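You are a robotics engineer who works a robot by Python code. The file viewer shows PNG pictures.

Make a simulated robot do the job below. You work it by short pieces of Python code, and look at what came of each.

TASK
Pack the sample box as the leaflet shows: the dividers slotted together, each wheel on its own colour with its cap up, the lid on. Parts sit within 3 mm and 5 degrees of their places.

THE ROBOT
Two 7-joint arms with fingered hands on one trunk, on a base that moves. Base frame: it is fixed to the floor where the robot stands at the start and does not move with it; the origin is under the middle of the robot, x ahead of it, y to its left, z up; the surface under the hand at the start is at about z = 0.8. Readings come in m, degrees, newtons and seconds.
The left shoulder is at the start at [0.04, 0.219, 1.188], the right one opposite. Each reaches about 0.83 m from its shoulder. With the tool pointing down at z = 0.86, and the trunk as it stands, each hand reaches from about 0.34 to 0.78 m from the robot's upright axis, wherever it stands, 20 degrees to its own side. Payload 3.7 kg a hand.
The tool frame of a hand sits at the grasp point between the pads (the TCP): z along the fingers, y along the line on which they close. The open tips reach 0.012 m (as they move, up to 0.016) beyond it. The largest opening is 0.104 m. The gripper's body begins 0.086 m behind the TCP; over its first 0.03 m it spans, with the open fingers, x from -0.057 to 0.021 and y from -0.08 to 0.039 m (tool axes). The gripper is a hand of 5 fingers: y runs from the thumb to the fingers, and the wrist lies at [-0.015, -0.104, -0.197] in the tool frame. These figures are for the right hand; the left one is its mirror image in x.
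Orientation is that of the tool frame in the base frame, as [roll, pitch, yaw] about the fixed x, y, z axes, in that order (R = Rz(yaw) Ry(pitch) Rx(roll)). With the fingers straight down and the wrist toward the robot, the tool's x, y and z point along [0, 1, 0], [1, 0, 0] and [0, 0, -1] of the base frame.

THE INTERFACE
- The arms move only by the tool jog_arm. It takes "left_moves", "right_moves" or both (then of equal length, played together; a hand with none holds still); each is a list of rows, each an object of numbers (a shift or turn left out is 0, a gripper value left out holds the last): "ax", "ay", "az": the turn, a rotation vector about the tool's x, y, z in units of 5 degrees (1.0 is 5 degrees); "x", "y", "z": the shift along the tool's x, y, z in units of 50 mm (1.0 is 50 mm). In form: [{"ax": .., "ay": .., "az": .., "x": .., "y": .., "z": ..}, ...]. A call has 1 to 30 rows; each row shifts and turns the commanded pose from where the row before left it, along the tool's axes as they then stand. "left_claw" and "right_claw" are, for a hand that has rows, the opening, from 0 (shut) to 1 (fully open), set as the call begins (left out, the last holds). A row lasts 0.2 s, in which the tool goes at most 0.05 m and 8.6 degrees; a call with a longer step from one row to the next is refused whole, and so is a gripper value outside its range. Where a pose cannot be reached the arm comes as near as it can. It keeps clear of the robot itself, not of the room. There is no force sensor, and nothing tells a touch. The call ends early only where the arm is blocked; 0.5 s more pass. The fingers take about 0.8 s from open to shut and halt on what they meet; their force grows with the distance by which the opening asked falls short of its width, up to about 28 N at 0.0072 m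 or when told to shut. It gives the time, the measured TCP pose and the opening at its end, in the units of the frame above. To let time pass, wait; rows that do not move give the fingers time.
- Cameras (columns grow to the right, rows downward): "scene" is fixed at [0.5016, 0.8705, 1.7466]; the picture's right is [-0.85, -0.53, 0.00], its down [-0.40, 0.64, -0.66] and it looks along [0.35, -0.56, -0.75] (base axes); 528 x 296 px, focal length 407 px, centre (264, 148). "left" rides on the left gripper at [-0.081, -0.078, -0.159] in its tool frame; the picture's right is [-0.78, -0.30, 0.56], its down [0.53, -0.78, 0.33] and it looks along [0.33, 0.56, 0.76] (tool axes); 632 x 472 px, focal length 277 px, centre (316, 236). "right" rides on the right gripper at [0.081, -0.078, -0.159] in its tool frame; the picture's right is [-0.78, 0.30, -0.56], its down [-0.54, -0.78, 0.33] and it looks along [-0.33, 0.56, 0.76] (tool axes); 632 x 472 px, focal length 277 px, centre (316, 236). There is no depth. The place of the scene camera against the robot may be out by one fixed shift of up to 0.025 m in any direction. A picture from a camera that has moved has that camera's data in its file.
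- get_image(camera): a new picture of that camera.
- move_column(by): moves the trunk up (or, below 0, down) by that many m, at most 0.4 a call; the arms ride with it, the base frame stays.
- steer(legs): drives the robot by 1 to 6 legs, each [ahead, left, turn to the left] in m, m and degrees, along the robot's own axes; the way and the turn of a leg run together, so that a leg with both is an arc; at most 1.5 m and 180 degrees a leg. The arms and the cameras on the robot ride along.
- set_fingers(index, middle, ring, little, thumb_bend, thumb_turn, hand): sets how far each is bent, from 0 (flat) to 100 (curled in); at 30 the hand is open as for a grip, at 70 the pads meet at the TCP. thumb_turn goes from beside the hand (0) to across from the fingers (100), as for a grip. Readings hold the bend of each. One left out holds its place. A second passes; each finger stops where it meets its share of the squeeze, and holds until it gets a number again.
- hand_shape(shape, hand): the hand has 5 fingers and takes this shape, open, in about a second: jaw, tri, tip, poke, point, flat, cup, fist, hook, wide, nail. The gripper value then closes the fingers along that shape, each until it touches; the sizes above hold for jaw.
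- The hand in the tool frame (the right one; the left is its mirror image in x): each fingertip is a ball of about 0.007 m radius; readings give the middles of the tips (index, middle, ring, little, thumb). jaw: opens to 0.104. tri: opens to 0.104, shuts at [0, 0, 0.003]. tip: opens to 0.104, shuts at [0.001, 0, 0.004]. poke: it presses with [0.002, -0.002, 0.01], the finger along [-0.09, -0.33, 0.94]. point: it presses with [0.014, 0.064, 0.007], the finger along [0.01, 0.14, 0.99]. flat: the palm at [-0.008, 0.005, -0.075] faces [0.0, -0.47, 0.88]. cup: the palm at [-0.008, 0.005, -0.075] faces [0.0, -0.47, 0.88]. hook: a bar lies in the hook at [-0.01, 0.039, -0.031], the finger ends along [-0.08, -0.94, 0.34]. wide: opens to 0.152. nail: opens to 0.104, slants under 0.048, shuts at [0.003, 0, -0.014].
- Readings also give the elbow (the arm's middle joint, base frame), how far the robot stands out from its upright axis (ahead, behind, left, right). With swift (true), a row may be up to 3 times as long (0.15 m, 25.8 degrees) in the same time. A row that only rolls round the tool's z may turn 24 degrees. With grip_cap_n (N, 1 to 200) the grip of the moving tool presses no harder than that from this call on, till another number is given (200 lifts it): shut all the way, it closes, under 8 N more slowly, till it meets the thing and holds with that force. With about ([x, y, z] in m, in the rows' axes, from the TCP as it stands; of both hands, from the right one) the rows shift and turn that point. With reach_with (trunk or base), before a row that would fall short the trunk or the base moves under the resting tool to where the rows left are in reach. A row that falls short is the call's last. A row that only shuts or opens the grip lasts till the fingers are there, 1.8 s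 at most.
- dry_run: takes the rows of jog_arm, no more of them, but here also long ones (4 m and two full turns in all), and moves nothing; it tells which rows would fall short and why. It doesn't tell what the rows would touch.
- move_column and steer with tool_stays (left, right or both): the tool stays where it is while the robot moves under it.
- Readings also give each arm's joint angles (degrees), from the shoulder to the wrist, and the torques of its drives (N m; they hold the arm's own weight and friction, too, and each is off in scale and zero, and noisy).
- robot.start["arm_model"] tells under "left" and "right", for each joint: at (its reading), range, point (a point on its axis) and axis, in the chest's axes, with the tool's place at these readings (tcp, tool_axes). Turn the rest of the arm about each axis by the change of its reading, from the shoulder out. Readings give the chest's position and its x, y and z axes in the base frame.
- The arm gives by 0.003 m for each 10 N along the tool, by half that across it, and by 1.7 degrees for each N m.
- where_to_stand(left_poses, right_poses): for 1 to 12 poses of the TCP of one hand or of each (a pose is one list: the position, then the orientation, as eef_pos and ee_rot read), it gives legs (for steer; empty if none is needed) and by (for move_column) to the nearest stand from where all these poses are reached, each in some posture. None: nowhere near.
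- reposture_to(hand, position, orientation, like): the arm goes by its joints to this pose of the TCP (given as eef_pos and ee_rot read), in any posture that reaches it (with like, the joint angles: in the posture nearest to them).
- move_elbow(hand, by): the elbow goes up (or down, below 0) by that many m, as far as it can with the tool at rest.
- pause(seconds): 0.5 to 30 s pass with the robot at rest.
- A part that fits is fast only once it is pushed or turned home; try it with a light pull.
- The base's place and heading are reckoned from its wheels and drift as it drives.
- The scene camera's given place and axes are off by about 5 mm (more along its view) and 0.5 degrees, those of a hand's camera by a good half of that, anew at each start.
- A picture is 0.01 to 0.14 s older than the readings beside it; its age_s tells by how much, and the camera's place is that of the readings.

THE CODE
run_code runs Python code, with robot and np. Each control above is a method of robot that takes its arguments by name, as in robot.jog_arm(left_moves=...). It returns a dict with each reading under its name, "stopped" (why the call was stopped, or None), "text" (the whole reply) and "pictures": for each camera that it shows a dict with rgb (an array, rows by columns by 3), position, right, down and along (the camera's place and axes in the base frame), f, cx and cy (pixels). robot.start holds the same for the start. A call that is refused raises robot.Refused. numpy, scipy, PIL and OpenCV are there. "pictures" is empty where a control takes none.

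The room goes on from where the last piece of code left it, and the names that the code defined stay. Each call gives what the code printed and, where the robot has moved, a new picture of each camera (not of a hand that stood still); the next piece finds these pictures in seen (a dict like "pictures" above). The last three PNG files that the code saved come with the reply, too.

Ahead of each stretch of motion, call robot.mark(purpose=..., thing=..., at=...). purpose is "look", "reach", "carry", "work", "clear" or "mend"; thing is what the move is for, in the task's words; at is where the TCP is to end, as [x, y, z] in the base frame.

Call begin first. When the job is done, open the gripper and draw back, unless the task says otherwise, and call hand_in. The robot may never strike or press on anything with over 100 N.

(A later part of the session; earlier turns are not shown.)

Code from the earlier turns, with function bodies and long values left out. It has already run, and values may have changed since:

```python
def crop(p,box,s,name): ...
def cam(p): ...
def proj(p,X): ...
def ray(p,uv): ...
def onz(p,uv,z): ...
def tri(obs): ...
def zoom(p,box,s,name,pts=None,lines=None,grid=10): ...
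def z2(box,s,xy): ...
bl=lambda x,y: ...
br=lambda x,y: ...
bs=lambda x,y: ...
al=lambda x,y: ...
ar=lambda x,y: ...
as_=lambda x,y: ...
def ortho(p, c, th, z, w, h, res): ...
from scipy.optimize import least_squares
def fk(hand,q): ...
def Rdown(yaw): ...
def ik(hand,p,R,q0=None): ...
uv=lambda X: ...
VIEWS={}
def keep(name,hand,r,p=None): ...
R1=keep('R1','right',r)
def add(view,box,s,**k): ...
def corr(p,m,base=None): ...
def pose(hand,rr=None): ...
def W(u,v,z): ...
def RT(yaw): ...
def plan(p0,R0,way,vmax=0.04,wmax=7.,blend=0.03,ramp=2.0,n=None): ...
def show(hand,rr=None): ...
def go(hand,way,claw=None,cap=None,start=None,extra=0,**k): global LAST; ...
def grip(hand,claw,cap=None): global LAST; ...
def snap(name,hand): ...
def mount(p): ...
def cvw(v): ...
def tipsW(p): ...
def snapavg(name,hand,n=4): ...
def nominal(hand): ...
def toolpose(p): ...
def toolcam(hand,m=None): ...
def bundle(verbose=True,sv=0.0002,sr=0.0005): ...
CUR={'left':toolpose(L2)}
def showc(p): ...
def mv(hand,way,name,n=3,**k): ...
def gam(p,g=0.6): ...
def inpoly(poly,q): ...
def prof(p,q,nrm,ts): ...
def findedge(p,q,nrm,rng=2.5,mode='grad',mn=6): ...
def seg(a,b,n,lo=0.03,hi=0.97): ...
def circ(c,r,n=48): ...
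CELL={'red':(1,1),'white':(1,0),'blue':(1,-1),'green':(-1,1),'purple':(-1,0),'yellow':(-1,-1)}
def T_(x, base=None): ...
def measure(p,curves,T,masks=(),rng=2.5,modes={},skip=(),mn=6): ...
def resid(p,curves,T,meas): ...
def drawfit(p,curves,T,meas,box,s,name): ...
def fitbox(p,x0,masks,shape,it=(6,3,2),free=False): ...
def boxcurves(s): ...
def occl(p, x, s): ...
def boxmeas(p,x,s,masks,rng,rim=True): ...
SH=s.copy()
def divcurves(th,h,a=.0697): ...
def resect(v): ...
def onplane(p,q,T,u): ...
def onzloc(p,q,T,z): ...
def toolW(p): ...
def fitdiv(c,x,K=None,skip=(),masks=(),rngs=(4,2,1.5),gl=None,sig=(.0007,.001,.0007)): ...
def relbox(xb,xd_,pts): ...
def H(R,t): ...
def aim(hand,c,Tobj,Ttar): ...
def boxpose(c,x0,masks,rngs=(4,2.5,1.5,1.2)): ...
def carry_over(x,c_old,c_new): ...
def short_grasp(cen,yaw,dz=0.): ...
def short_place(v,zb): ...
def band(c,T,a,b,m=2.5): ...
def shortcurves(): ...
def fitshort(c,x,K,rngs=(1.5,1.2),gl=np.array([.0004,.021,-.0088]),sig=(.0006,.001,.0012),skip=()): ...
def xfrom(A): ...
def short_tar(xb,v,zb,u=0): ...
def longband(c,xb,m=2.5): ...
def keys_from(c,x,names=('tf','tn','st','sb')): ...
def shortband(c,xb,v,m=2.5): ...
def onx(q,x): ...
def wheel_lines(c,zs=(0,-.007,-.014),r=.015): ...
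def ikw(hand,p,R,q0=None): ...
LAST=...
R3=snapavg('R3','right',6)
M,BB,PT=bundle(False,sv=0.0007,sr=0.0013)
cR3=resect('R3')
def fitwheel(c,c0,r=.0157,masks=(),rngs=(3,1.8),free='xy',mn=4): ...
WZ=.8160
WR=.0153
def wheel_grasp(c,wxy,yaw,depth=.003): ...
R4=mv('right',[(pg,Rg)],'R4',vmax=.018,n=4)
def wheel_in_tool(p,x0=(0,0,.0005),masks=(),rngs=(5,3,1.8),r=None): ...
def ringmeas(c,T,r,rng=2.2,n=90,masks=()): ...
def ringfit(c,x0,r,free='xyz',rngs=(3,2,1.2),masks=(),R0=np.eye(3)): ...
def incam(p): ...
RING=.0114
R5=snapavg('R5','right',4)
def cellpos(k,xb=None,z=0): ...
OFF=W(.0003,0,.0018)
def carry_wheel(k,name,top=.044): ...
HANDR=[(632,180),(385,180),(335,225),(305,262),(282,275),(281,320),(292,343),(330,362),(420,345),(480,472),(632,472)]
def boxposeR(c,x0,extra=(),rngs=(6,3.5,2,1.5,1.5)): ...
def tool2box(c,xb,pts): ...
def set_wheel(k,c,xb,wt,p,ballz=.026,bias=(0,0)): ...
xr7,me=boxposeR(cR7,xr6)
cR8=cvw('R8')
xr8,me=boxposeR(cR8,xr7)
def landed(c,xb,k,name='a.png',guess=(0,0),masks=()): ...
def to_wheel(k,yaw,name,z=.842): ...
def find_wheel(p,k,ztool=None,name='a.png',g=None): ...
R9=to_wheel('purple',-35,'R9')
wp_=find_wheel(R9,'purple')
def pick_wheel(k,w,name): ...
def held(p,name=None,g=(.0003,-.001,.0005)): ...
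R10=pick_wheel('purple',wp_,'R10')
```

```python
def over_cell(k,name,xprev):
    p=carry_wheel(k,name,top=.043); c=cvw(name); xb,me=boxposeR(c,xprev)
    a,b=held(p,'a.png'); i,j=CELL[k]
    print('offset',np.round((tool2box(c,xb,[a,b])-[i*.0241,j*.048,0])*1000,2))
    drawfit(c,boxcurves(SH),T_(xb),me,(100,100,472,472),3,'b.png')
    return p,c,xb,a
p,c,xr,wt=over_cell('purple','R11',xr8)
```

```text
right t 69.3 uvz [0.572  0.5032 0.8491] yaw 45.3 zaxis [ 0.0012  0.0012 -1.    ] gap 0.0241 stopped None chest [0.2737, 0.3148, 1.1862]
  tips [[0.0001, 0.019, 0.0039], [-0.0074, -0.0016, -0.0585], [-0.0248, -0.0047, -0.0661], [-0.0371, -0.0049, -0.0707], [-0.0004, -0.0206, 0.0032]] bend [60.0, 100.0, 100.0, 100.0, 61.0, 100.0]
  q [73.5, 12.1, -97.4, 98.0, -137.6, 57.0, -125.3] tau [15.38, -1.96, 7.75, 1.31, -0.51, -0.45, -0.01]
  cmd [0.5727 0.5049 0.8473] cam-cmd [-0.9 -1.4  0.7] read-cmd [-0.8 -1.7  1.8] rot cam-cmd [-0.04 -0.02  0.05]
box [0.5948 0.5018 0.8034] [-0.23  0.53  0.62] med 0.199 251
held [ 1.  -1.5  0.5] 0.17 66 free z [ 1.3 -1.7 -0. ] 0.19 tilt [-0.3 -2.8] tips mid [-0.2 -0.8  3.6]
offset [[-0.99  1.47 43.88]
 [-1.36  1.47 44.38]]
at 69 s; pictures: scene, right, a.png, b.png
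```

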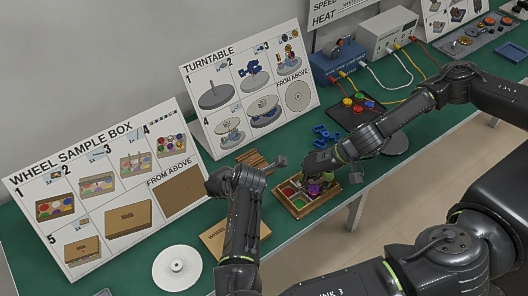

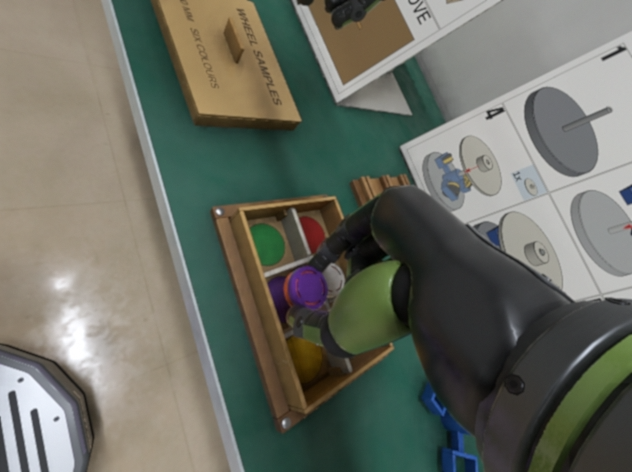

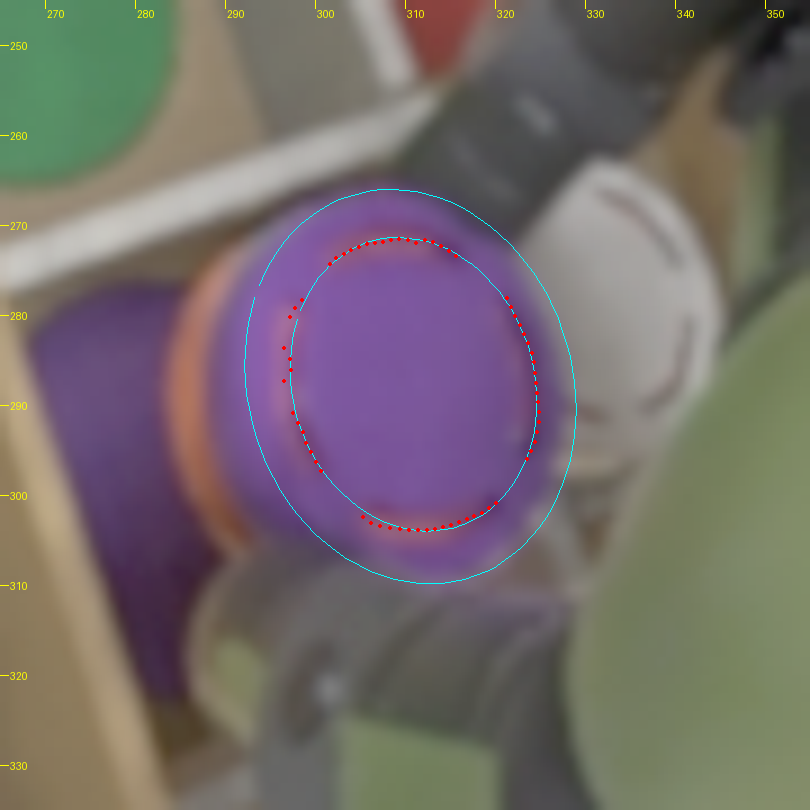

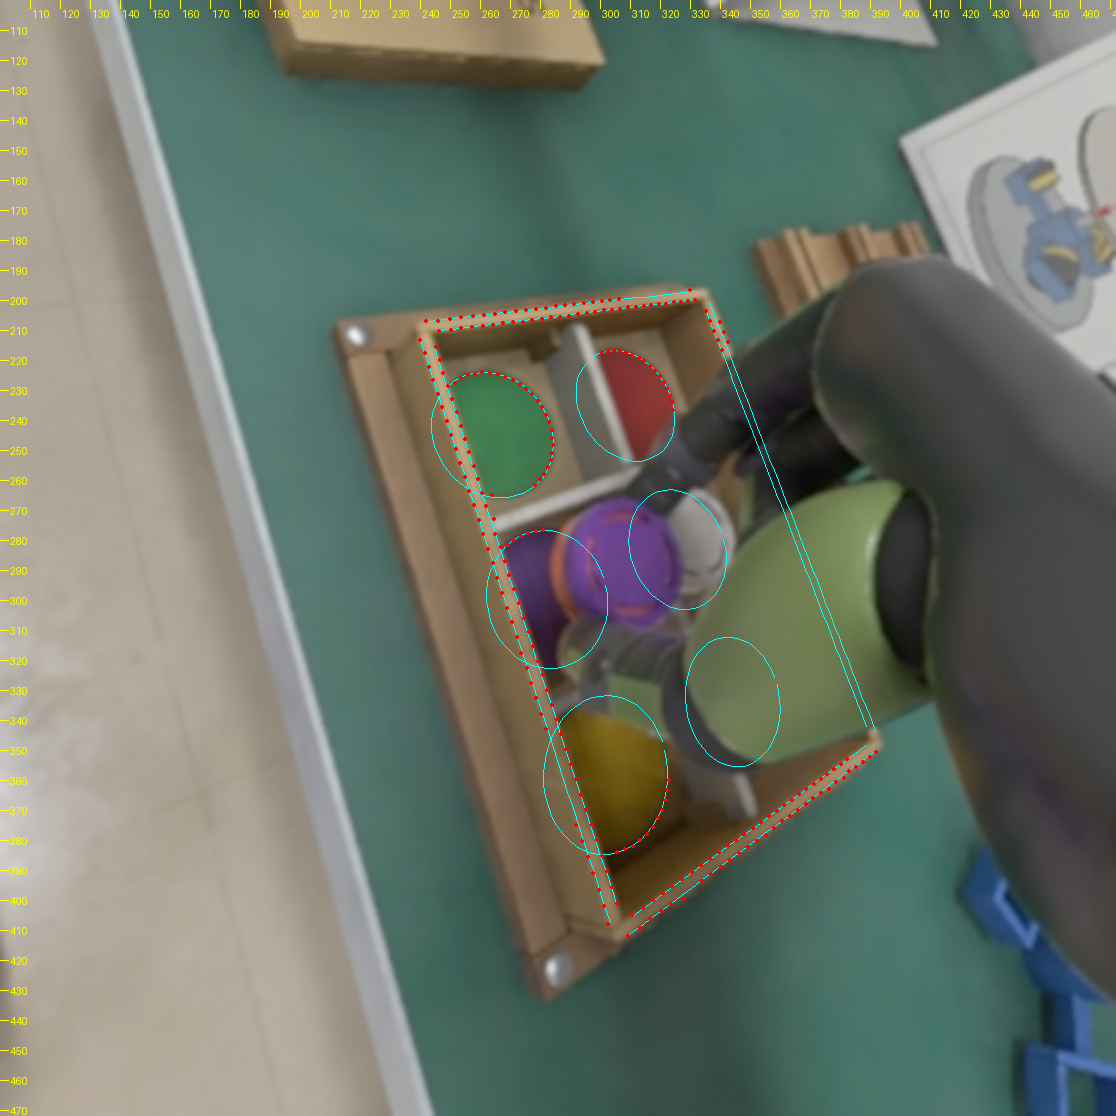

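```python
def put_wheel(k,p,c,xr,wt,name,bias=(.0002,-.0005)):
    set_wheel(k,c,xr,wt,p,ballz=.0262,bias=bias)
    p2=snapavg(name+'a','right',3); c2=cvw(name+'a'); xb,_=boxposeR(c2,xr); a,b=held(p2,g=wt); i,j=CELL[k]
    off=(tool2box(c2,xb,[a])[0]-[i*.0241,j*.048,0]); print('before release',np.round(off*1000,2))
    if np.hypot(*off[:2])>.0016: print('NOT RELEASED'); return xb
    robot.mark(purpose='clear',thing=k+' wheel',at=(CUR['right'][0]+[0,0,.035]).tolist())
    grip('right',0.32)
    snapavg(name,'right',5); c3=cvw(name); xb,_=boxposeR(c3,xb); landed(c3,xb,k); return xb
xr=put_wheel('purple',p,c,xr,wt,'R12')
```

```text
step [  1.2  -2.  -14.7]
right t 70.5 uvz [0.5732 0.5035 0.835 ] yaw 45.3 zaxis [ 0.0012  0.0012 -1.    ] gap 0.0241 stopped None chest [0.2737, 0.3149, 1.1862]
  tips [[0.0001, 0.019, 0.0039], [-0.0074, -0.0016, -0.0585], [-0.0248, -0.0047, -0.0661], [-0.0371, -0.0049, -0.0707], [-0.0004, -0.0206, 0.0032]] bend [60.0, 100.0, 100.0, 100.0, 61.0, 100.0]
  q [72.2, 12.1, -98.2, 96.7, -139.1, 55.5, -125.3] tau [15.17, -1.32, 7.55, 1.57, -0.46, -0.42, -0.05]
box [0.5946 0.5015 0.8047] [-0.21  0.49  0.62] med 0.206 242
held [ 1.1 -1.4  0.5] 0.22 68 free z [ 1.4 -1.7 -0. ] 0.23 tilt [-2.2 -3.9] tips mid [-0.2 -0.8  3.6]
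before release [ 0.63  0.51 29.85]
right t 71.8 uvz [0.5727 0.503  0.8346] yaw 45.3 zaxis [ 0.0037  0.0013 -1.    ] gap 0.0323 stopped None chest [0.2741, 0.3148, 1.1862]
  tips [[-0.0003, 0.0231, 0.004], [-0.0074, -0.0016, -0.0585], [-0.0248, -0.0047, -0.0661], [-0.0371, -0.0049, -0.0707], [-0.0003, -0.0234, 0.0028]] bend [57.0, 100.0, 100.0, 100.0, 57.0, 100.0]
  q [72.1, 12.1, -98.2, 96.7, -139.2, 55.5, -125.3] tau [15.08, -1.68, 7.31, 2.23, -0.1, -0.31, 0.01]
box [0.5945 0.5018 0.805 ] [-0.2   0.48  0.66] med 0.225 240
purple offset mm [2.11 0.15] med 0.158 47
at 72 s; pictures: scene, right, a.png
```

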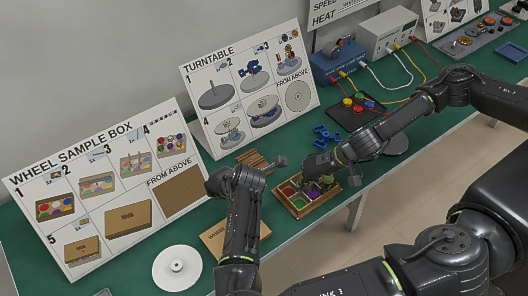

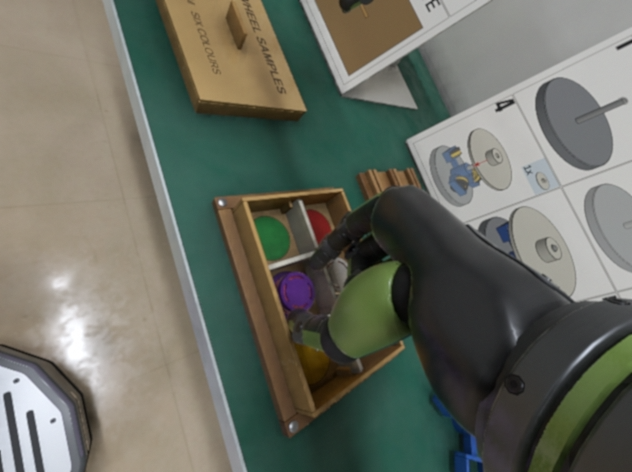

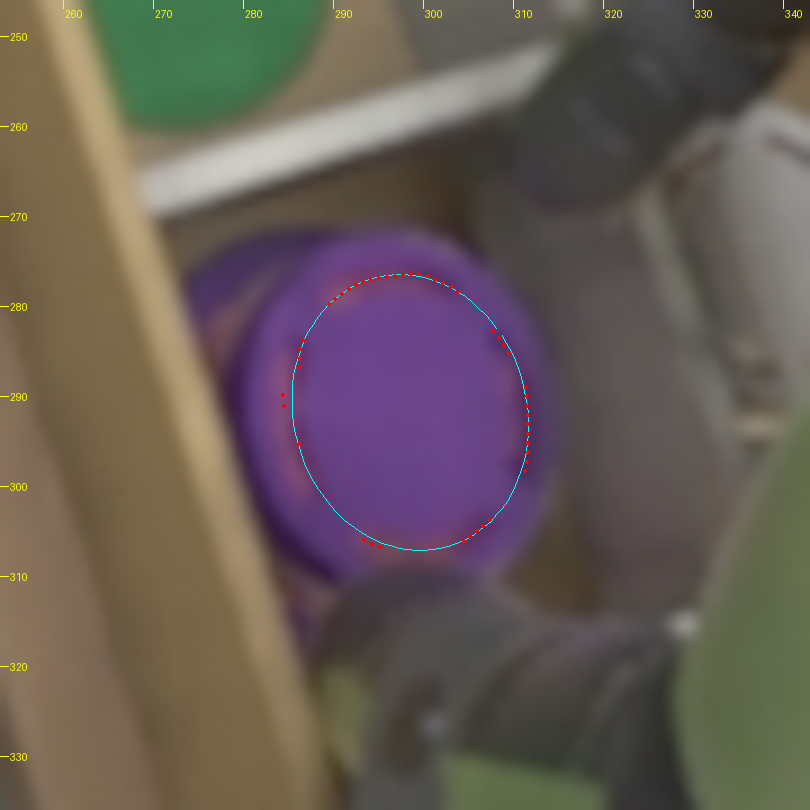

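```python
zoom(gam(R3,.6),(200,110,380,300),6,'a.png')
zoom(gam(R1,.6),(255,240,335,380),8,'b.png')
zoom(gam(VIEWS['R0'],.6),(225,170,325,290),9,'c.png')
```

```text
at 72 s; pictures: a.png, b.png, c.png
```

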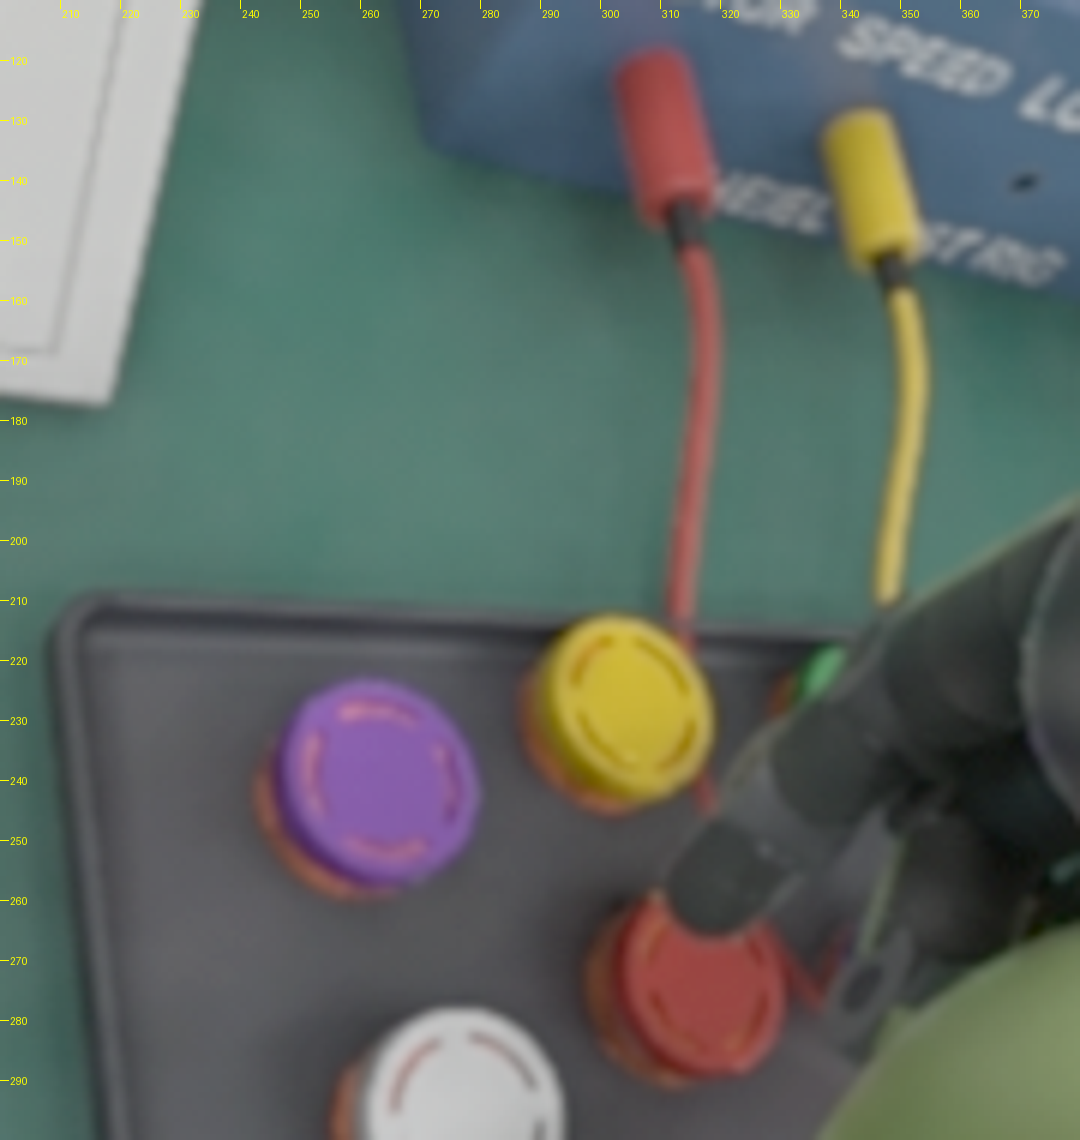

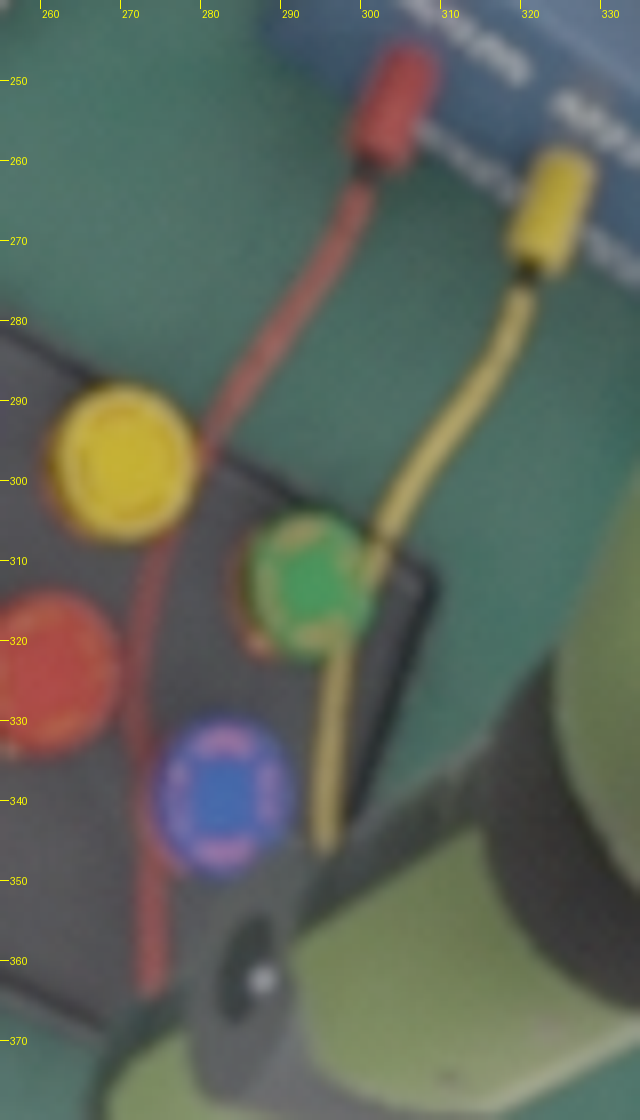

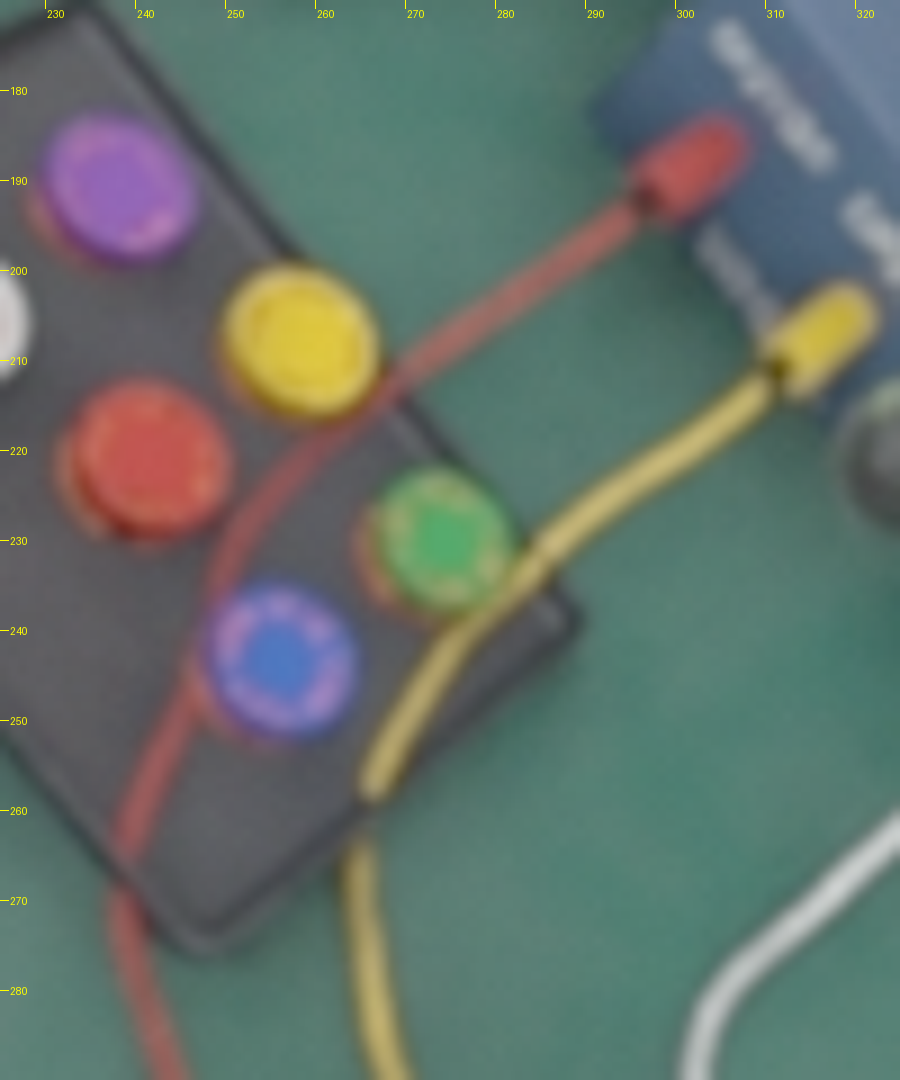

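```python
def curve3d(cA,ptsA,cB,polyB):
    polyB=np.array(polyB); t=np.linspace(0,len(polyB)-1,400); PB=np.stack([np.interp(t,np.arange(len(polyB)),polyB[:,i]) for i in(0,1)],1); out=[]
    for q in ptsA:
        zs=np.arange(.795,.85,.0002); X=np.array([onz(cA,q,z) for z in zs]); d=np.linalg.norm(proj(cB,X)[:,None]-PB[None],axis=-1).min(1); i=d.argmin(); out.append(X[i]); print(uv(X[i]),round(d[i],2))
    return np.array(out)
r0=lambda L_:[z2((225,170),9,q) for q in L_]; r1=lambda L_:[z2((255,240),8,q) for q in L_]; r3=lambda L_:[z2((200,110),6,q) for q in L_]
redR0=r0([(630,210),(520,290),(400,375),(320,445),(245,520),(215,590),(165,740),(128,850)])
redR1=r1([(362,185),(335,250),(270,345),(205,445),(165,540),(140,630),(133,700),(140,800),(150,900),(152,990)])
redR3=r3([(690,255),(708,340),(700,450),(683,590),(680,630),(695,750),(708,800),(785,950),(820,1000)])
print('red R0/R3'); RED=curve3d(cvw('R0'),redR0[:6],cR3,redR3)
print('red R0/R1'); curve3d(cvw('R0'),redR0,cvw('R1'),redR1)
yelR0=r0([(770,385),(660,465),(545,545),(490,605),(440,670),(375,785)])
yelR1=r1([(524,285),(500,365),(430,450),(385,520),(365,580),(340,660),(328,760),(325,850)])
print('yel R0/R1'); YEL=curve3d(cvw('R0'),yelR0,cvw('R1'),yelR1)
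print('yel R0/L16'); curve3d(cvw('R0'),yelR0,cvw('L16'),[z2((150,95),9,q) for q in [(150,625),(190,585),(260,555),(350,540),(425,522),(535,445),(580,395),(715,175)]])
print('yel R0/S'); curve3d(cvw('R0'),yelR0,cvw('S0'),[z2((315,80),14,q) for q in [(485,0),(545,90),(605,170),(680,245),(750,275),(835,303),(915,325)]])
for z in(.804,.808,.810,.812):
    print(z,'rim top inner',uv(onz(cR3,z2((200,110),6,(450,617)),z)),'outer',uv(onz(cR3,z2((200,110),6,(450,603)),z)),'foot',uv(onz(cR3,z2((200,110),6,(450,645)),z)))
```

```text
red R0/R3
[0.873  0.142  0.8354] 1.04
[0.8401 0.1419 0.8266] 0.14
[0.8109 0.1428 0.811 ] 0.06
[0.7868 0.1406 0.8054] 0.05
[0.7579 0.1364 0.8098] 0.13
[0.7424 0.1283 0.8094] 0.05
red R0/R1
[0.8712 0.1418 0.8374] 0.16
[0.8388 0.1418 0.8282] 0.1
[0.8092 0.1426 0.8134] 0.13
[0.7855 0.1405 0.8074] 0.06
[0.7573 0.1364 0.8108] 0.05
[0.7427 0.1284 0.8088] 0.05
[0.7129 0.1102 0.8092] 0.03
[0.6987 0.0975 0.795 ] 3.06
yel R0/R1
[0.8752 0.0906 0.8346] 0.62
[0.8403 0.0919 0.8276] 0.07
[0.8124 0.0936 0.8124] 0.05
[0.7935 0.0907 0.8086] 0.03
[0.7751 0.0865 0.8054] 0.02
[0.7451 0.0764 0.8056] 0.03
yel R0/L16
[0.8745 0.0906 0.8354] 0.12
[0.8403 0.0919 0.8276] 0.01
[0.8133 0.0935 0.8112] 0.06
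[0.7949 0.0907 0.8066] 0.06
[0.7762 0.0864 0.8036] 0.07
[0.745  0.0765 0.8058] 0.05
yel R0/S
[0.8702 0.0908 0.8402] 3.79
[0.8436 0.0918 0.8234] 0.04
[0.8126 0.0936 0.8122] 0.03
[0.7958 0.0906 0.8052] 0.01
[0.7774 0.0863 0.8018] 0.02
[0.7452 0.0764 0.8054] 0.03
0.804 rim top inner [0.8134 0.1847 0.804 ] outer [0.816  0.1843 0.804 ] foot [0.8083 0.1856 0.804 ]
0.808 rim top inner [0.8116 0.187  0.808 ] outer [0.8141 0.1866 0.808 ] foot [0.8066 0.1879 0.808 ]
0.81 rim top inner [0.8107 0.1882 0.81  ] outer [0.8132 0.1877 0.81  ] foot [0.8057 0.189  0.81  ]
0.812 rim top inner [0.8098 0.1893 0.812 ] outer [0.8122 0.1889 0.812 ] foot [0.8048 0.1902 0.812 ]
at 72 s; pictures: none, as the robot has not moved
```

```python
q0=np.array(LAST['right_joint angles'])
for nm,u,v in [('yellow',.794,.16),('green',.79,.108)]:
    q=np.array([70,25,-88,64,-142,72,-91.])
    for yaw in(-60,-80,-95,-105,-115):
        q,e=ikw('right',W(u,v,.816),RT(yaw),q); print(nm,yaw,np.round(q),round(e,1))
for nm,u,v in [('c_yellow',.572,.457),('c_green',.572,.553)]:
    q,e=ikw('right',W(u,v,.833),RT(-45),np.array([70,0,-88,80,-142,100,-55.])); print(nm,np.round(q),round(e,1))
R13=to_wheel('red',-32,'R13'); wp_=find_wheel(R13,'red')
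```

```text
yellow -60 [  71.   15.  -86.   44. -141.   80.  -81.] 0.0
yellow -80 [  73.   -4.  -88.    8. -133.   78.  -78.] 1.6
yellow -95 [  74.   -4.  -89.    8. -130.   85.  -66.] 22.9
yellow -105 [  74.   -4.  -89.    8. -127.   89.  -59.] 36.8
yellow -115 [  74.   -3.  -89.    8. -124.   92.  -51.] 50.1
green -60 [  70.   22.  -85.   49. -140.   78.  -83.] 0.0
green -80 [  72.    9.  -83.   25. -138.   82.  -75.] 0.0
green -95 [  73.    1.  -85.    8. -134.   83.  -70.] 15.4
green -105 [  74.    1.  -85.    8. -131.   87.  -62.] 29.5
green -115 [  74.    1.  -85.    8. -128.   91.  -55.] 43.1
c_yellow [  66.   -6.  -93.   81. -141.  111.  -50.] 0.0
c_green [  63.  -20.  -90.   63. -146.  108.  -55.] 20.1
right t 75.2 uvz [0.7467 0.1559 0.8445] yaw -32.0 zaxis [ 0.0048  0.0011 -1.    ] gap 0.035 stopped None chest [0.2717, 0.3132, 1.186]
  tips [[-0.0001, 0.0239, 0.004], [-0.0082, -0.0037, -0.0486], [-0.0252, -0.0062, -0.0559], [-0.0355, -0.0091, -0.0612], [0.0001, -0.0254, 0.0035]] bend [57.0, 93.0, 95.0, 97.0, 57.0, 100.0]
  q [72.4, 36.7, -89.3, 81.7, -140.9, 73.9, -91.3] tau [17.14, 0.6, 7.14, 1.13, -0.76, 0.03, 0.02]
  cmd [0.7467 0.1566 0.842 ] cam-cmd [ 0.1 -0.8  2. ] read-cmd [-0.  -0.8  2.5] rot cam-cmd [ 0.27 -0.25 -0.09]
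red expected [-0.2 -1.1 27.8] edge [ 2.   0.7 27.8] ring [ 1.8  1.  27.8] 0.28 64 free z [ 0.9  1.8 29.6] 0.26
at 75 s; pictures: scene, right, a.png
```

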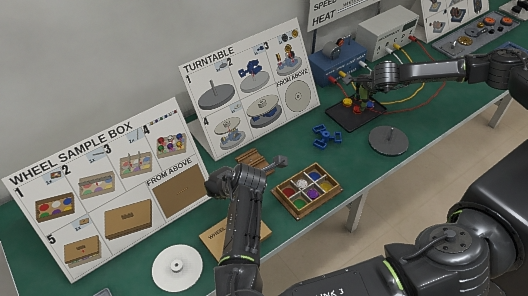

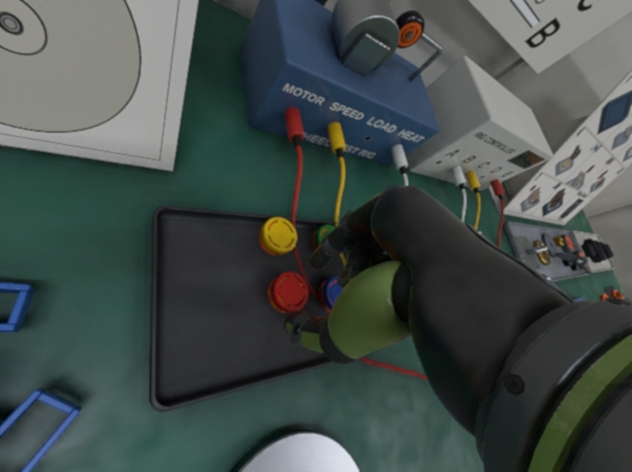

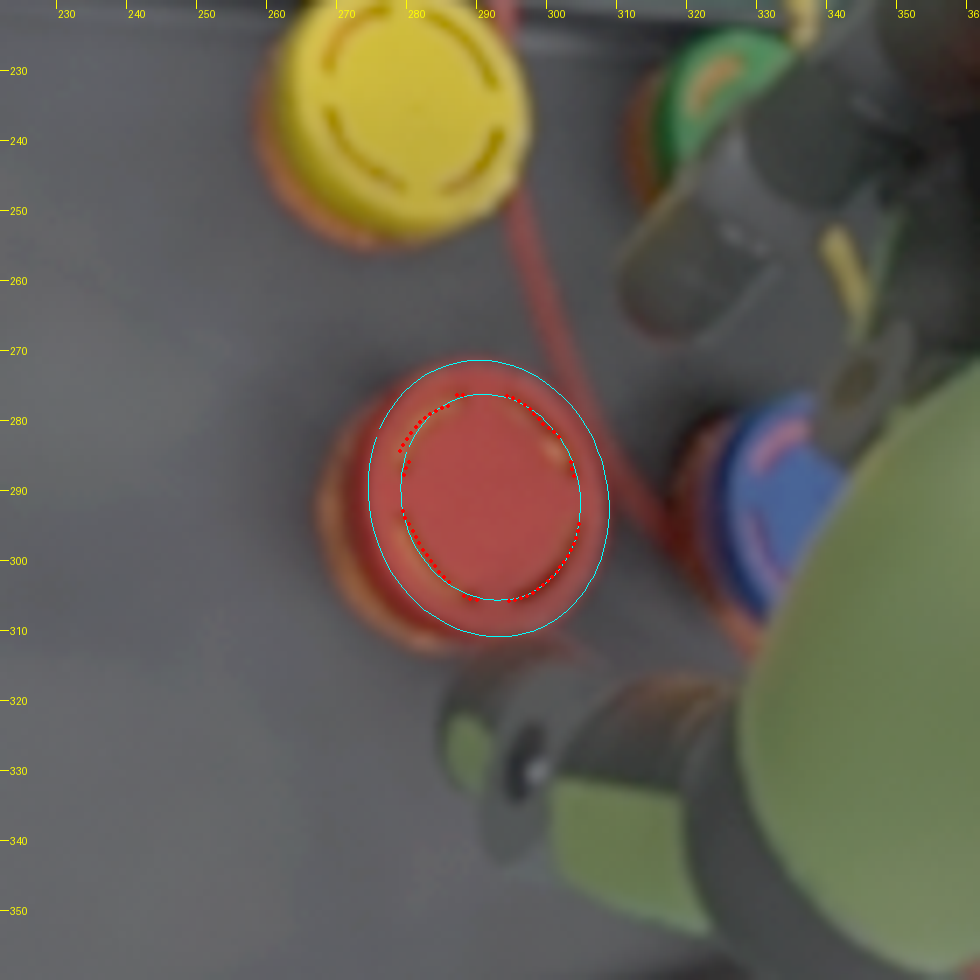

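```python
R14=pick_wheel('red',np.array([.0016,.0011,.0282]),'R14'); held(R14,'a.png')
```

```text
right t 76.5 uvz [0.7501 0.1573 0.8166] yaw -32.0 zaxis [ 0.0048  0.0011 -1.    ] gap 0.0382 stopped None chest [0.2717, 0.3132, 1.186]
  tips [[-0.0002, 0.0262, 0.004], [-0.0089, -0.0034, -0.0473], [-0.0252, -0.0062, -0.0559], [-0.0355, -0.0091, -0.0612], [0.0004, -0.0271, 0.003]] bend [55.0, 93.0, 95.0, 97.0, 55.0, 100.0]
  q [70.0, 34.9, -90.2, 77.9, -142.7, 70.7, -90.4] tau [16.72, 1.01, 6.58, 1.04, -0.54, 0.04, -0.05]
right t 77.2 uvz [0.7502 0.1574 0.8171] yaw -32.0 zaxis [ 0.0057  0.0026 -1.    ] gap 0.0253 stopped None chest [0.2715, 0.3134, 1.186]
  tips [[0.0008, 0.0213, 0.0044], [-0.0089, -0.0034, -0.0473], [-0.0252, -0.0062, -0.0559], [-0.0355, -0.0091, -0.0612], [0.0003, -0.0225, 0.0033]] bend [58.0, 93.0, 95.0, 97.0, 60.0, 100.0]
  q [70.0, 34.9, -90.2, 77.9, -142.7, 70.7, -90.4] tau [16.6, 1.42, 6.33, 1.16, -0.48, 0.13, 0.0]
held [-0.8 -1.3  0.5] 0.32 56 free z [-3.2  0.7  4.6] 0.17 tilt [-0.2  2.3] tips mid [ 0.6 -0.6  3.8]
at 77 s; pictures: scene, right, a.png
```

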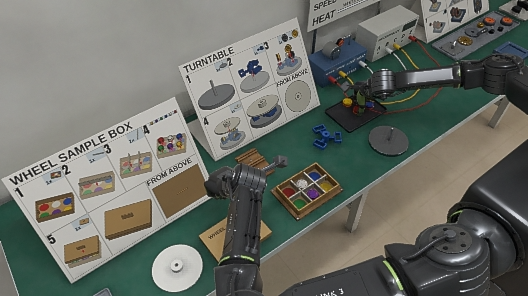

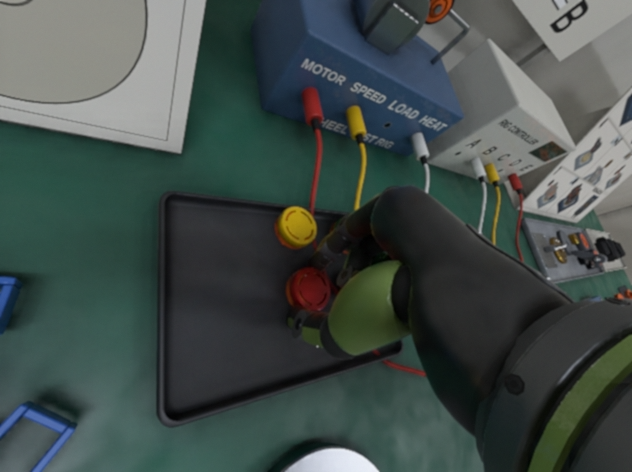

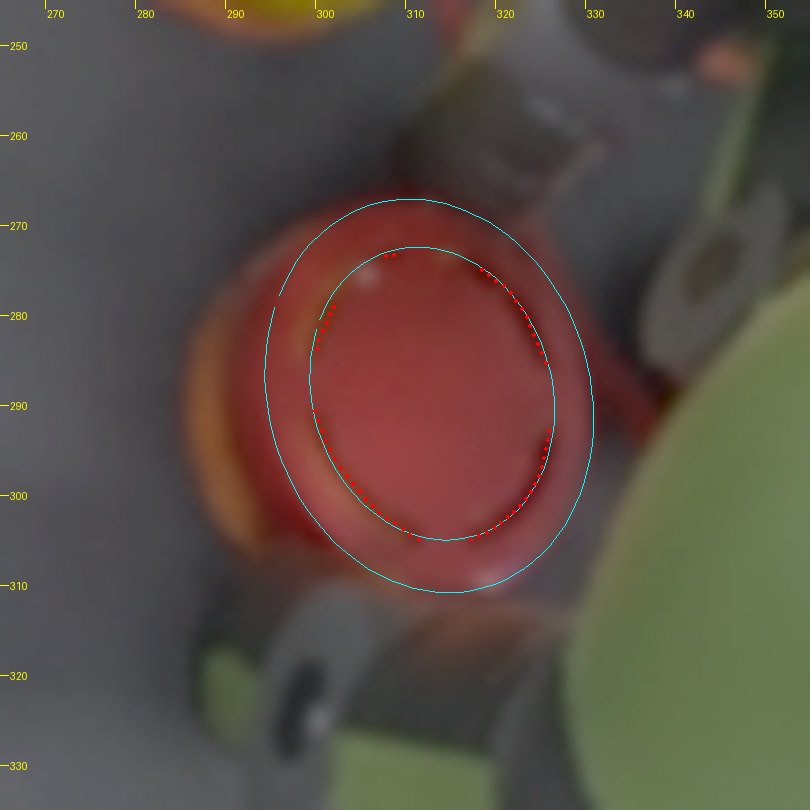

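```python
FING=[[(305,240),(335,240),(335,268),(322,275),(306,266)],[(280,335),(283,312),(292,303),(305,303),(318,308),(335,306),(335,335)]]
SIL=np.array([.0153,.0147,.0115])
def silpts(c,T,s,n=64):
    R,t=T; cc=R.T@(cam(c)[0]-t); a0=np.arctan2(cc[1],cc[0]); out={}
    for nm,lo,hi,r,z in(('far',a0+np.radians(100),a0+np.radians(260),s[0],-.0003),('near',a0-np.radians(75),a0+np.radians(75),s[1],-s[2])):
        a=np.linspace(lo,hi,n//2); out[nm]=(np.stack([r*np.cos(a),r*np.sin(a),z+0*a],1),np.stack([-np.sin(a),np.cos(a),0*a],1))
    return out
def silfit(c,x0,R=np.eye(3),masks=FING,rngs=(3,2,1.5),free=(0,1),shape=False,name=None,parts=('far','near')):
    x=np.array(x0,float); s=SIL.copy(); free=list(free)
    for rng in rngs:
        C=silpts(c,(R,x),s); me=measure(c,C,(R,x),masks,rng,mn=3,skip=[k for k in C if k not in parts])
        if shape:
            o=least_squares(lambda y:resid(c,silpts(c,(R,x),y),(R,x),me),s,loss='cauchy',f_scale=.3,x_scale=.001); s=o.x
        else:
            def g(y): z=x.copy(); z[free]=y; return z
            o=least_squares(lambda y:resid(c,C,(R,g(y)),me),x[free],loss='cauchy',f_scale=.3,x_scale=.001); x=g(o.x)
    if name:
        q=proj(c,x).astype(int); drawfit(gam(c,.8),silpts(c,(R,x),s),(R,x),me,(q[0]-45,q[1]-45,q[0]+45,q[1]+45),9,name)
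    return (s if shape else x),round(np.median(np.abs(o.fun)),2),len(o.fun)
FL=np.diag([1.,-1,-1])
for p_,x_ in((R4,[-.00027,-.00127,.0005]),(R5,[.0002,-.0009,.0005]),(R3,[.00111,.00138,.05372])):
    print(silfit(incam(p_),x_,FL,masks=FING if p_ is R5 else [],shape=True))
for n_ in('R5','R6','R10','R11','R14'): print(n_,silfit(incam(VIEWS[n_]),[0,-.001,.0005],FL,name='a.png'))
p=carry_wheel('red','R15',top=.043); c=cvw('R15'); xr,me=boxposeR(c,xr)
print(silfit(incam(p),[0,-.001,.0005],FL,name='b.png')); held(p)
drawfit(c,boxcurves(SH),T_(xr),me,(130,200,400,472),4,'c.png')
```

```text
(array([0.01539913, 0.01238911, 0.01686427]), np.float64(0.16), 61)
(array([0.01540265, 0.01532444, 0.01137556]), np.float64(0.1), 42)
(array([ 0.0154291 ,  0.01564898, -0.00091619]), np.float64(0.05), 64)
R5 (array([ 0.00015971, -0.00150682,  0.0005    ]), np.float64(0.36), 39)
R6 (array([ 0.00031969, -0.00149735,  0.0005    ]), np.float64(0.11), 28)
R10 (array([-0.00109982,  0.00013259,  0.0005    ]), np.float64(0.09), 23)
R11 (array([ 0.00201086, -0.00192783,  0.0005    ]), np.float64(0.16), 42)
R14 (array([-0.00029984, -0.00202089,  0.0005    ]), np.float64(0.29), 36)
right t 80.9 uvz [0.6189 0.5545 0.8479] yaw 45.4 zaxis [ 0.0037  0.0013 -1.    ] gap 0.0244 stopped None chest [0.274, 0.3152, 1.1895]
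  tips [[0.0001, 0.0196, 0.0038], [-0.009, -0.0036, -0.0548], [-0.0245, -0.0067, -0.0612], [-0.0359, -0.0073, -0.0671], [-0.0001, -0.0202, 0.0033]] bend [59.0, 98.0, 99.0, 100.0, 60.0, 100.0]
  q [73.9, 1.8, -96.0, 79.0, -130.9, 51.8, -134.3] tau [16.57, -2.52, 7.48, 1.37, -0.44, -0.52, 0.01]
  cmd [0.6205 0.5534 0.8473] cam-cmd [-1.9 -1.7  2.4] read-cmd [-1.6  1.1  0.6] rot cam-cmd [ 0.05 -0.1   0.04]
box [0.5935 0.5001 0.8045] [-0.    0.01  0.54] med 0.168 278
(array([-0.00022656, -0.00165267,  0.0005    ]), np.float64(0.31), 39)
held [-1.2 -1.5  0.5] 0.23 53 free z [-0.2 -2.5 -1.2] 0.21 tilt [0.4 3.7] tips mid [ 0.  -0.3  3.6]
at 81 s; pictures: scene, right, a.png, b.png, c.png
```

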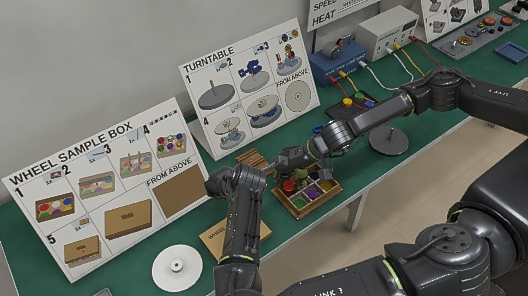

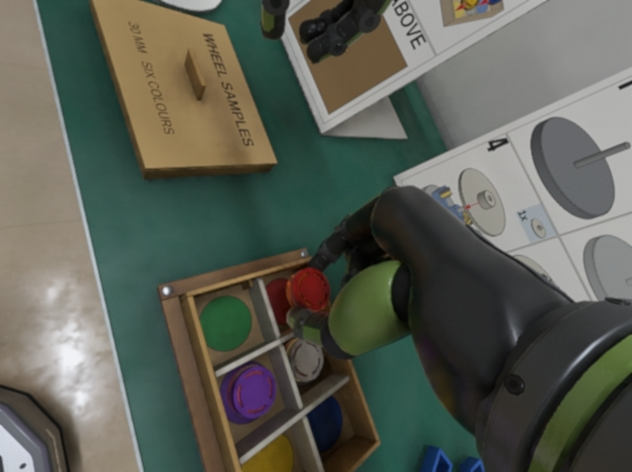

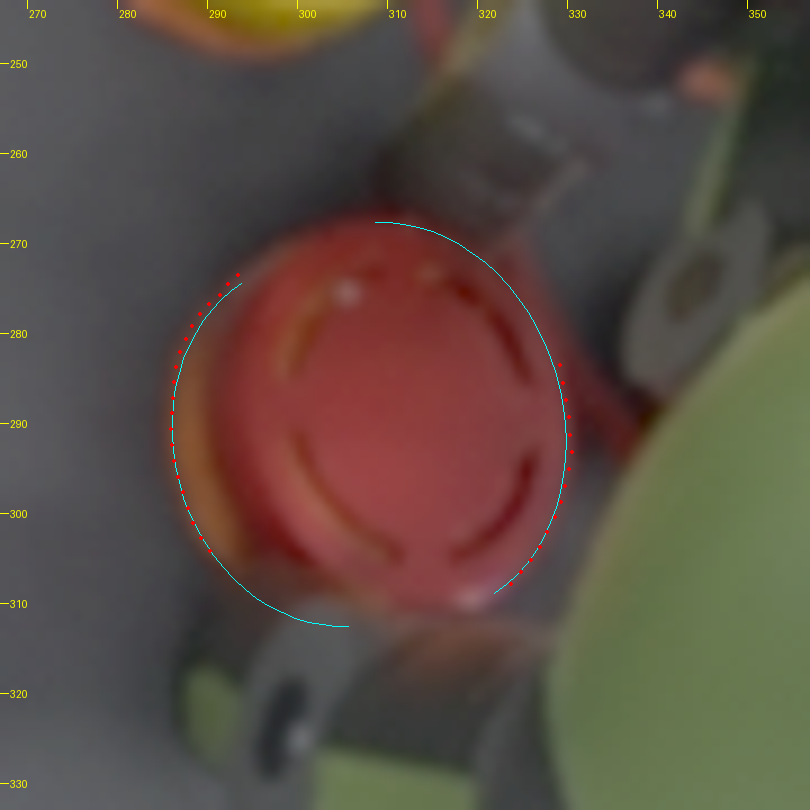

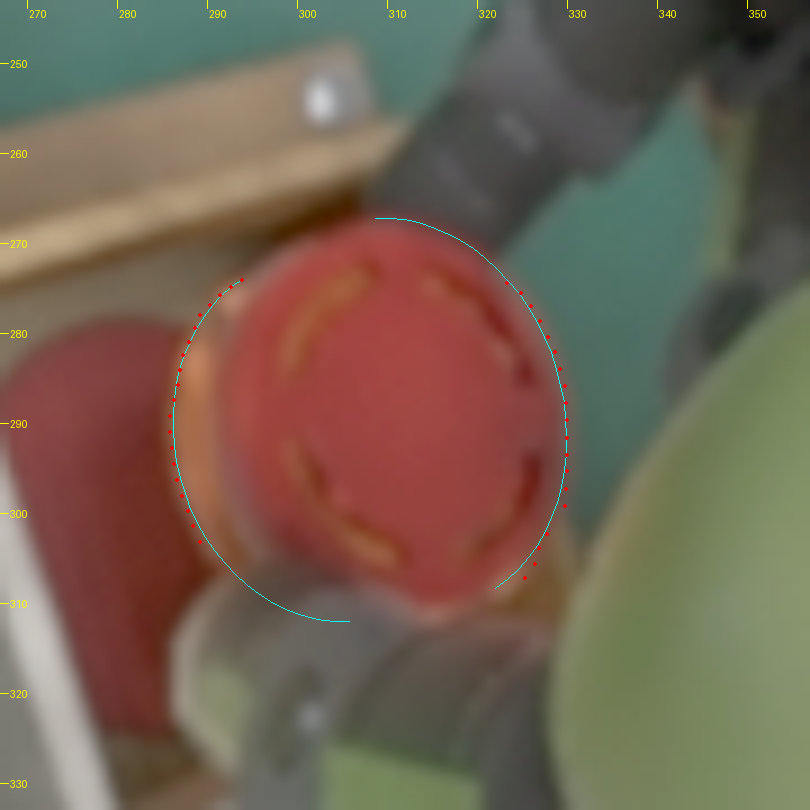

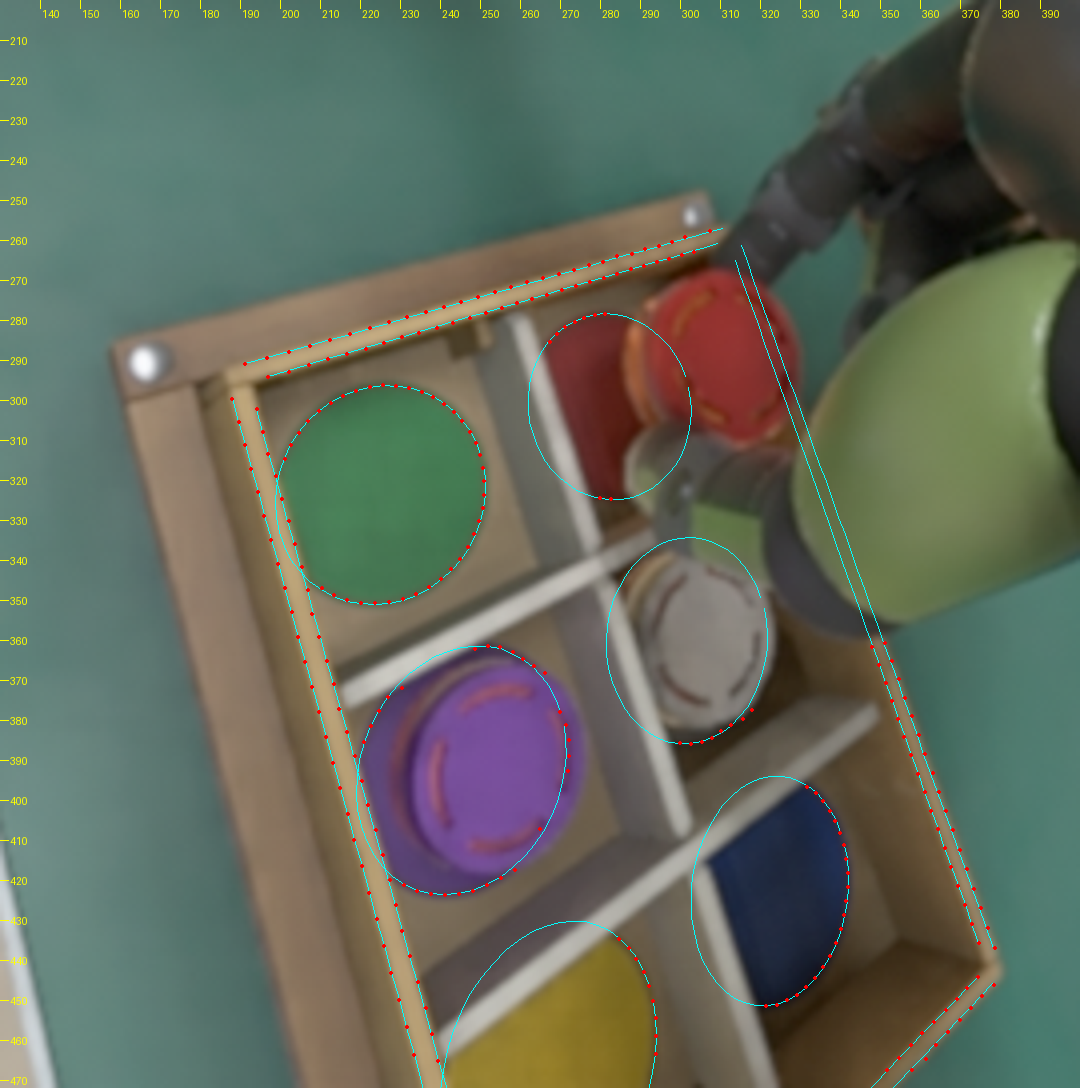

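```python
SIL=np.array([.0154,.0153,.0114])
for n_ in('R5','R6','R14','R15'): print(n_,silfit(incam(VIEWS[n_]),[0,-.001,.0005],FL))
Rb,tb=T_(xr)
def check(c,xb,k,g=(0,0),name=None,masks=(HANDR,)):
    Rb,tb=T_(xb); i,j=CELL[k]; c0=np.array([i*.0241,j*.048,.012]); x0=Rb@(c0+np.r_[g,0])+tb
    x,me,e=ringfit(c,x0,RING,'xy',rngs=(3,2,1.2),masks=masks); d1=Rb.T@(x[:3]-tb)-c0
    C=dict(w=circ([0,0,0],.0154,72)); y=x[:3].copy()
    for rng in(2,1.5):
        m2=measure(c,C,(np.eye(3),y),masks,rng,mn=3); o=least_squares(lambda q:resid(c,C,(np.eye(3),np.r_[q,y[2]]),m2),y[:2],loss='cauchy',f_scale=.3,x_scale=.001); y[:2]=o.x
    d2=Rb.T@(y-tb)-c0
    print(k,'ring',np.round(d1[:2]*1000,2),round(e,2),len(me['w'][0]),'edge',np.round(d2[:2]*1000,2),round(np.median(np.abs(o.fun)),2),len(o.fun))
    if name:
        q=proj(c,y).astype(int); Cc=dict(w=C['w'],r=circ([0,0,0],RING,72),b=circ([0,0,-.0114],.0153,72)); drawfit(gam(c,.8),Cc,(np.eye(3),y),m2,(q[0]-45,q[1]-45,q[0]+45,q[1]+45),10,name)
    return d1,d2
check(c,xr,'purple',(.002,0),'a.png'); check(c,xr,'white',(0,0),'b.png')
wt=np.array([-.0003,-.0013,.0005]); print((tool2box(c,xr,[wt])[0]-[.0241,.048,0])*1000)
```

```text
R5 (array([ 0.00017824, -0.00098857,  0.0005    ]), np.float64(0.1), 42)
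R6 (array([ 0.00017486, -0.00171096,  0.0005    ]), np.float64(0.12), 37)
R14 (array([-0.00047306, -0.00145414,  0.0005    ]), np.float64(0.11), 37)
R15 (array([-0.00064998, -0.00182633,  0.0005    ]), np.float64(0.14), 40)
purple ring [1.7  0.02] 0.25 66 edge [2.19 0.5 ] 0.28 59
white ring [-1.25  0.54] 0.12 26 edge [-2.91  1.82] 0.27 35
[ 0.77850616  2.20726892 44.70776441]
at 81 s; pictures: a.png, b.png
```

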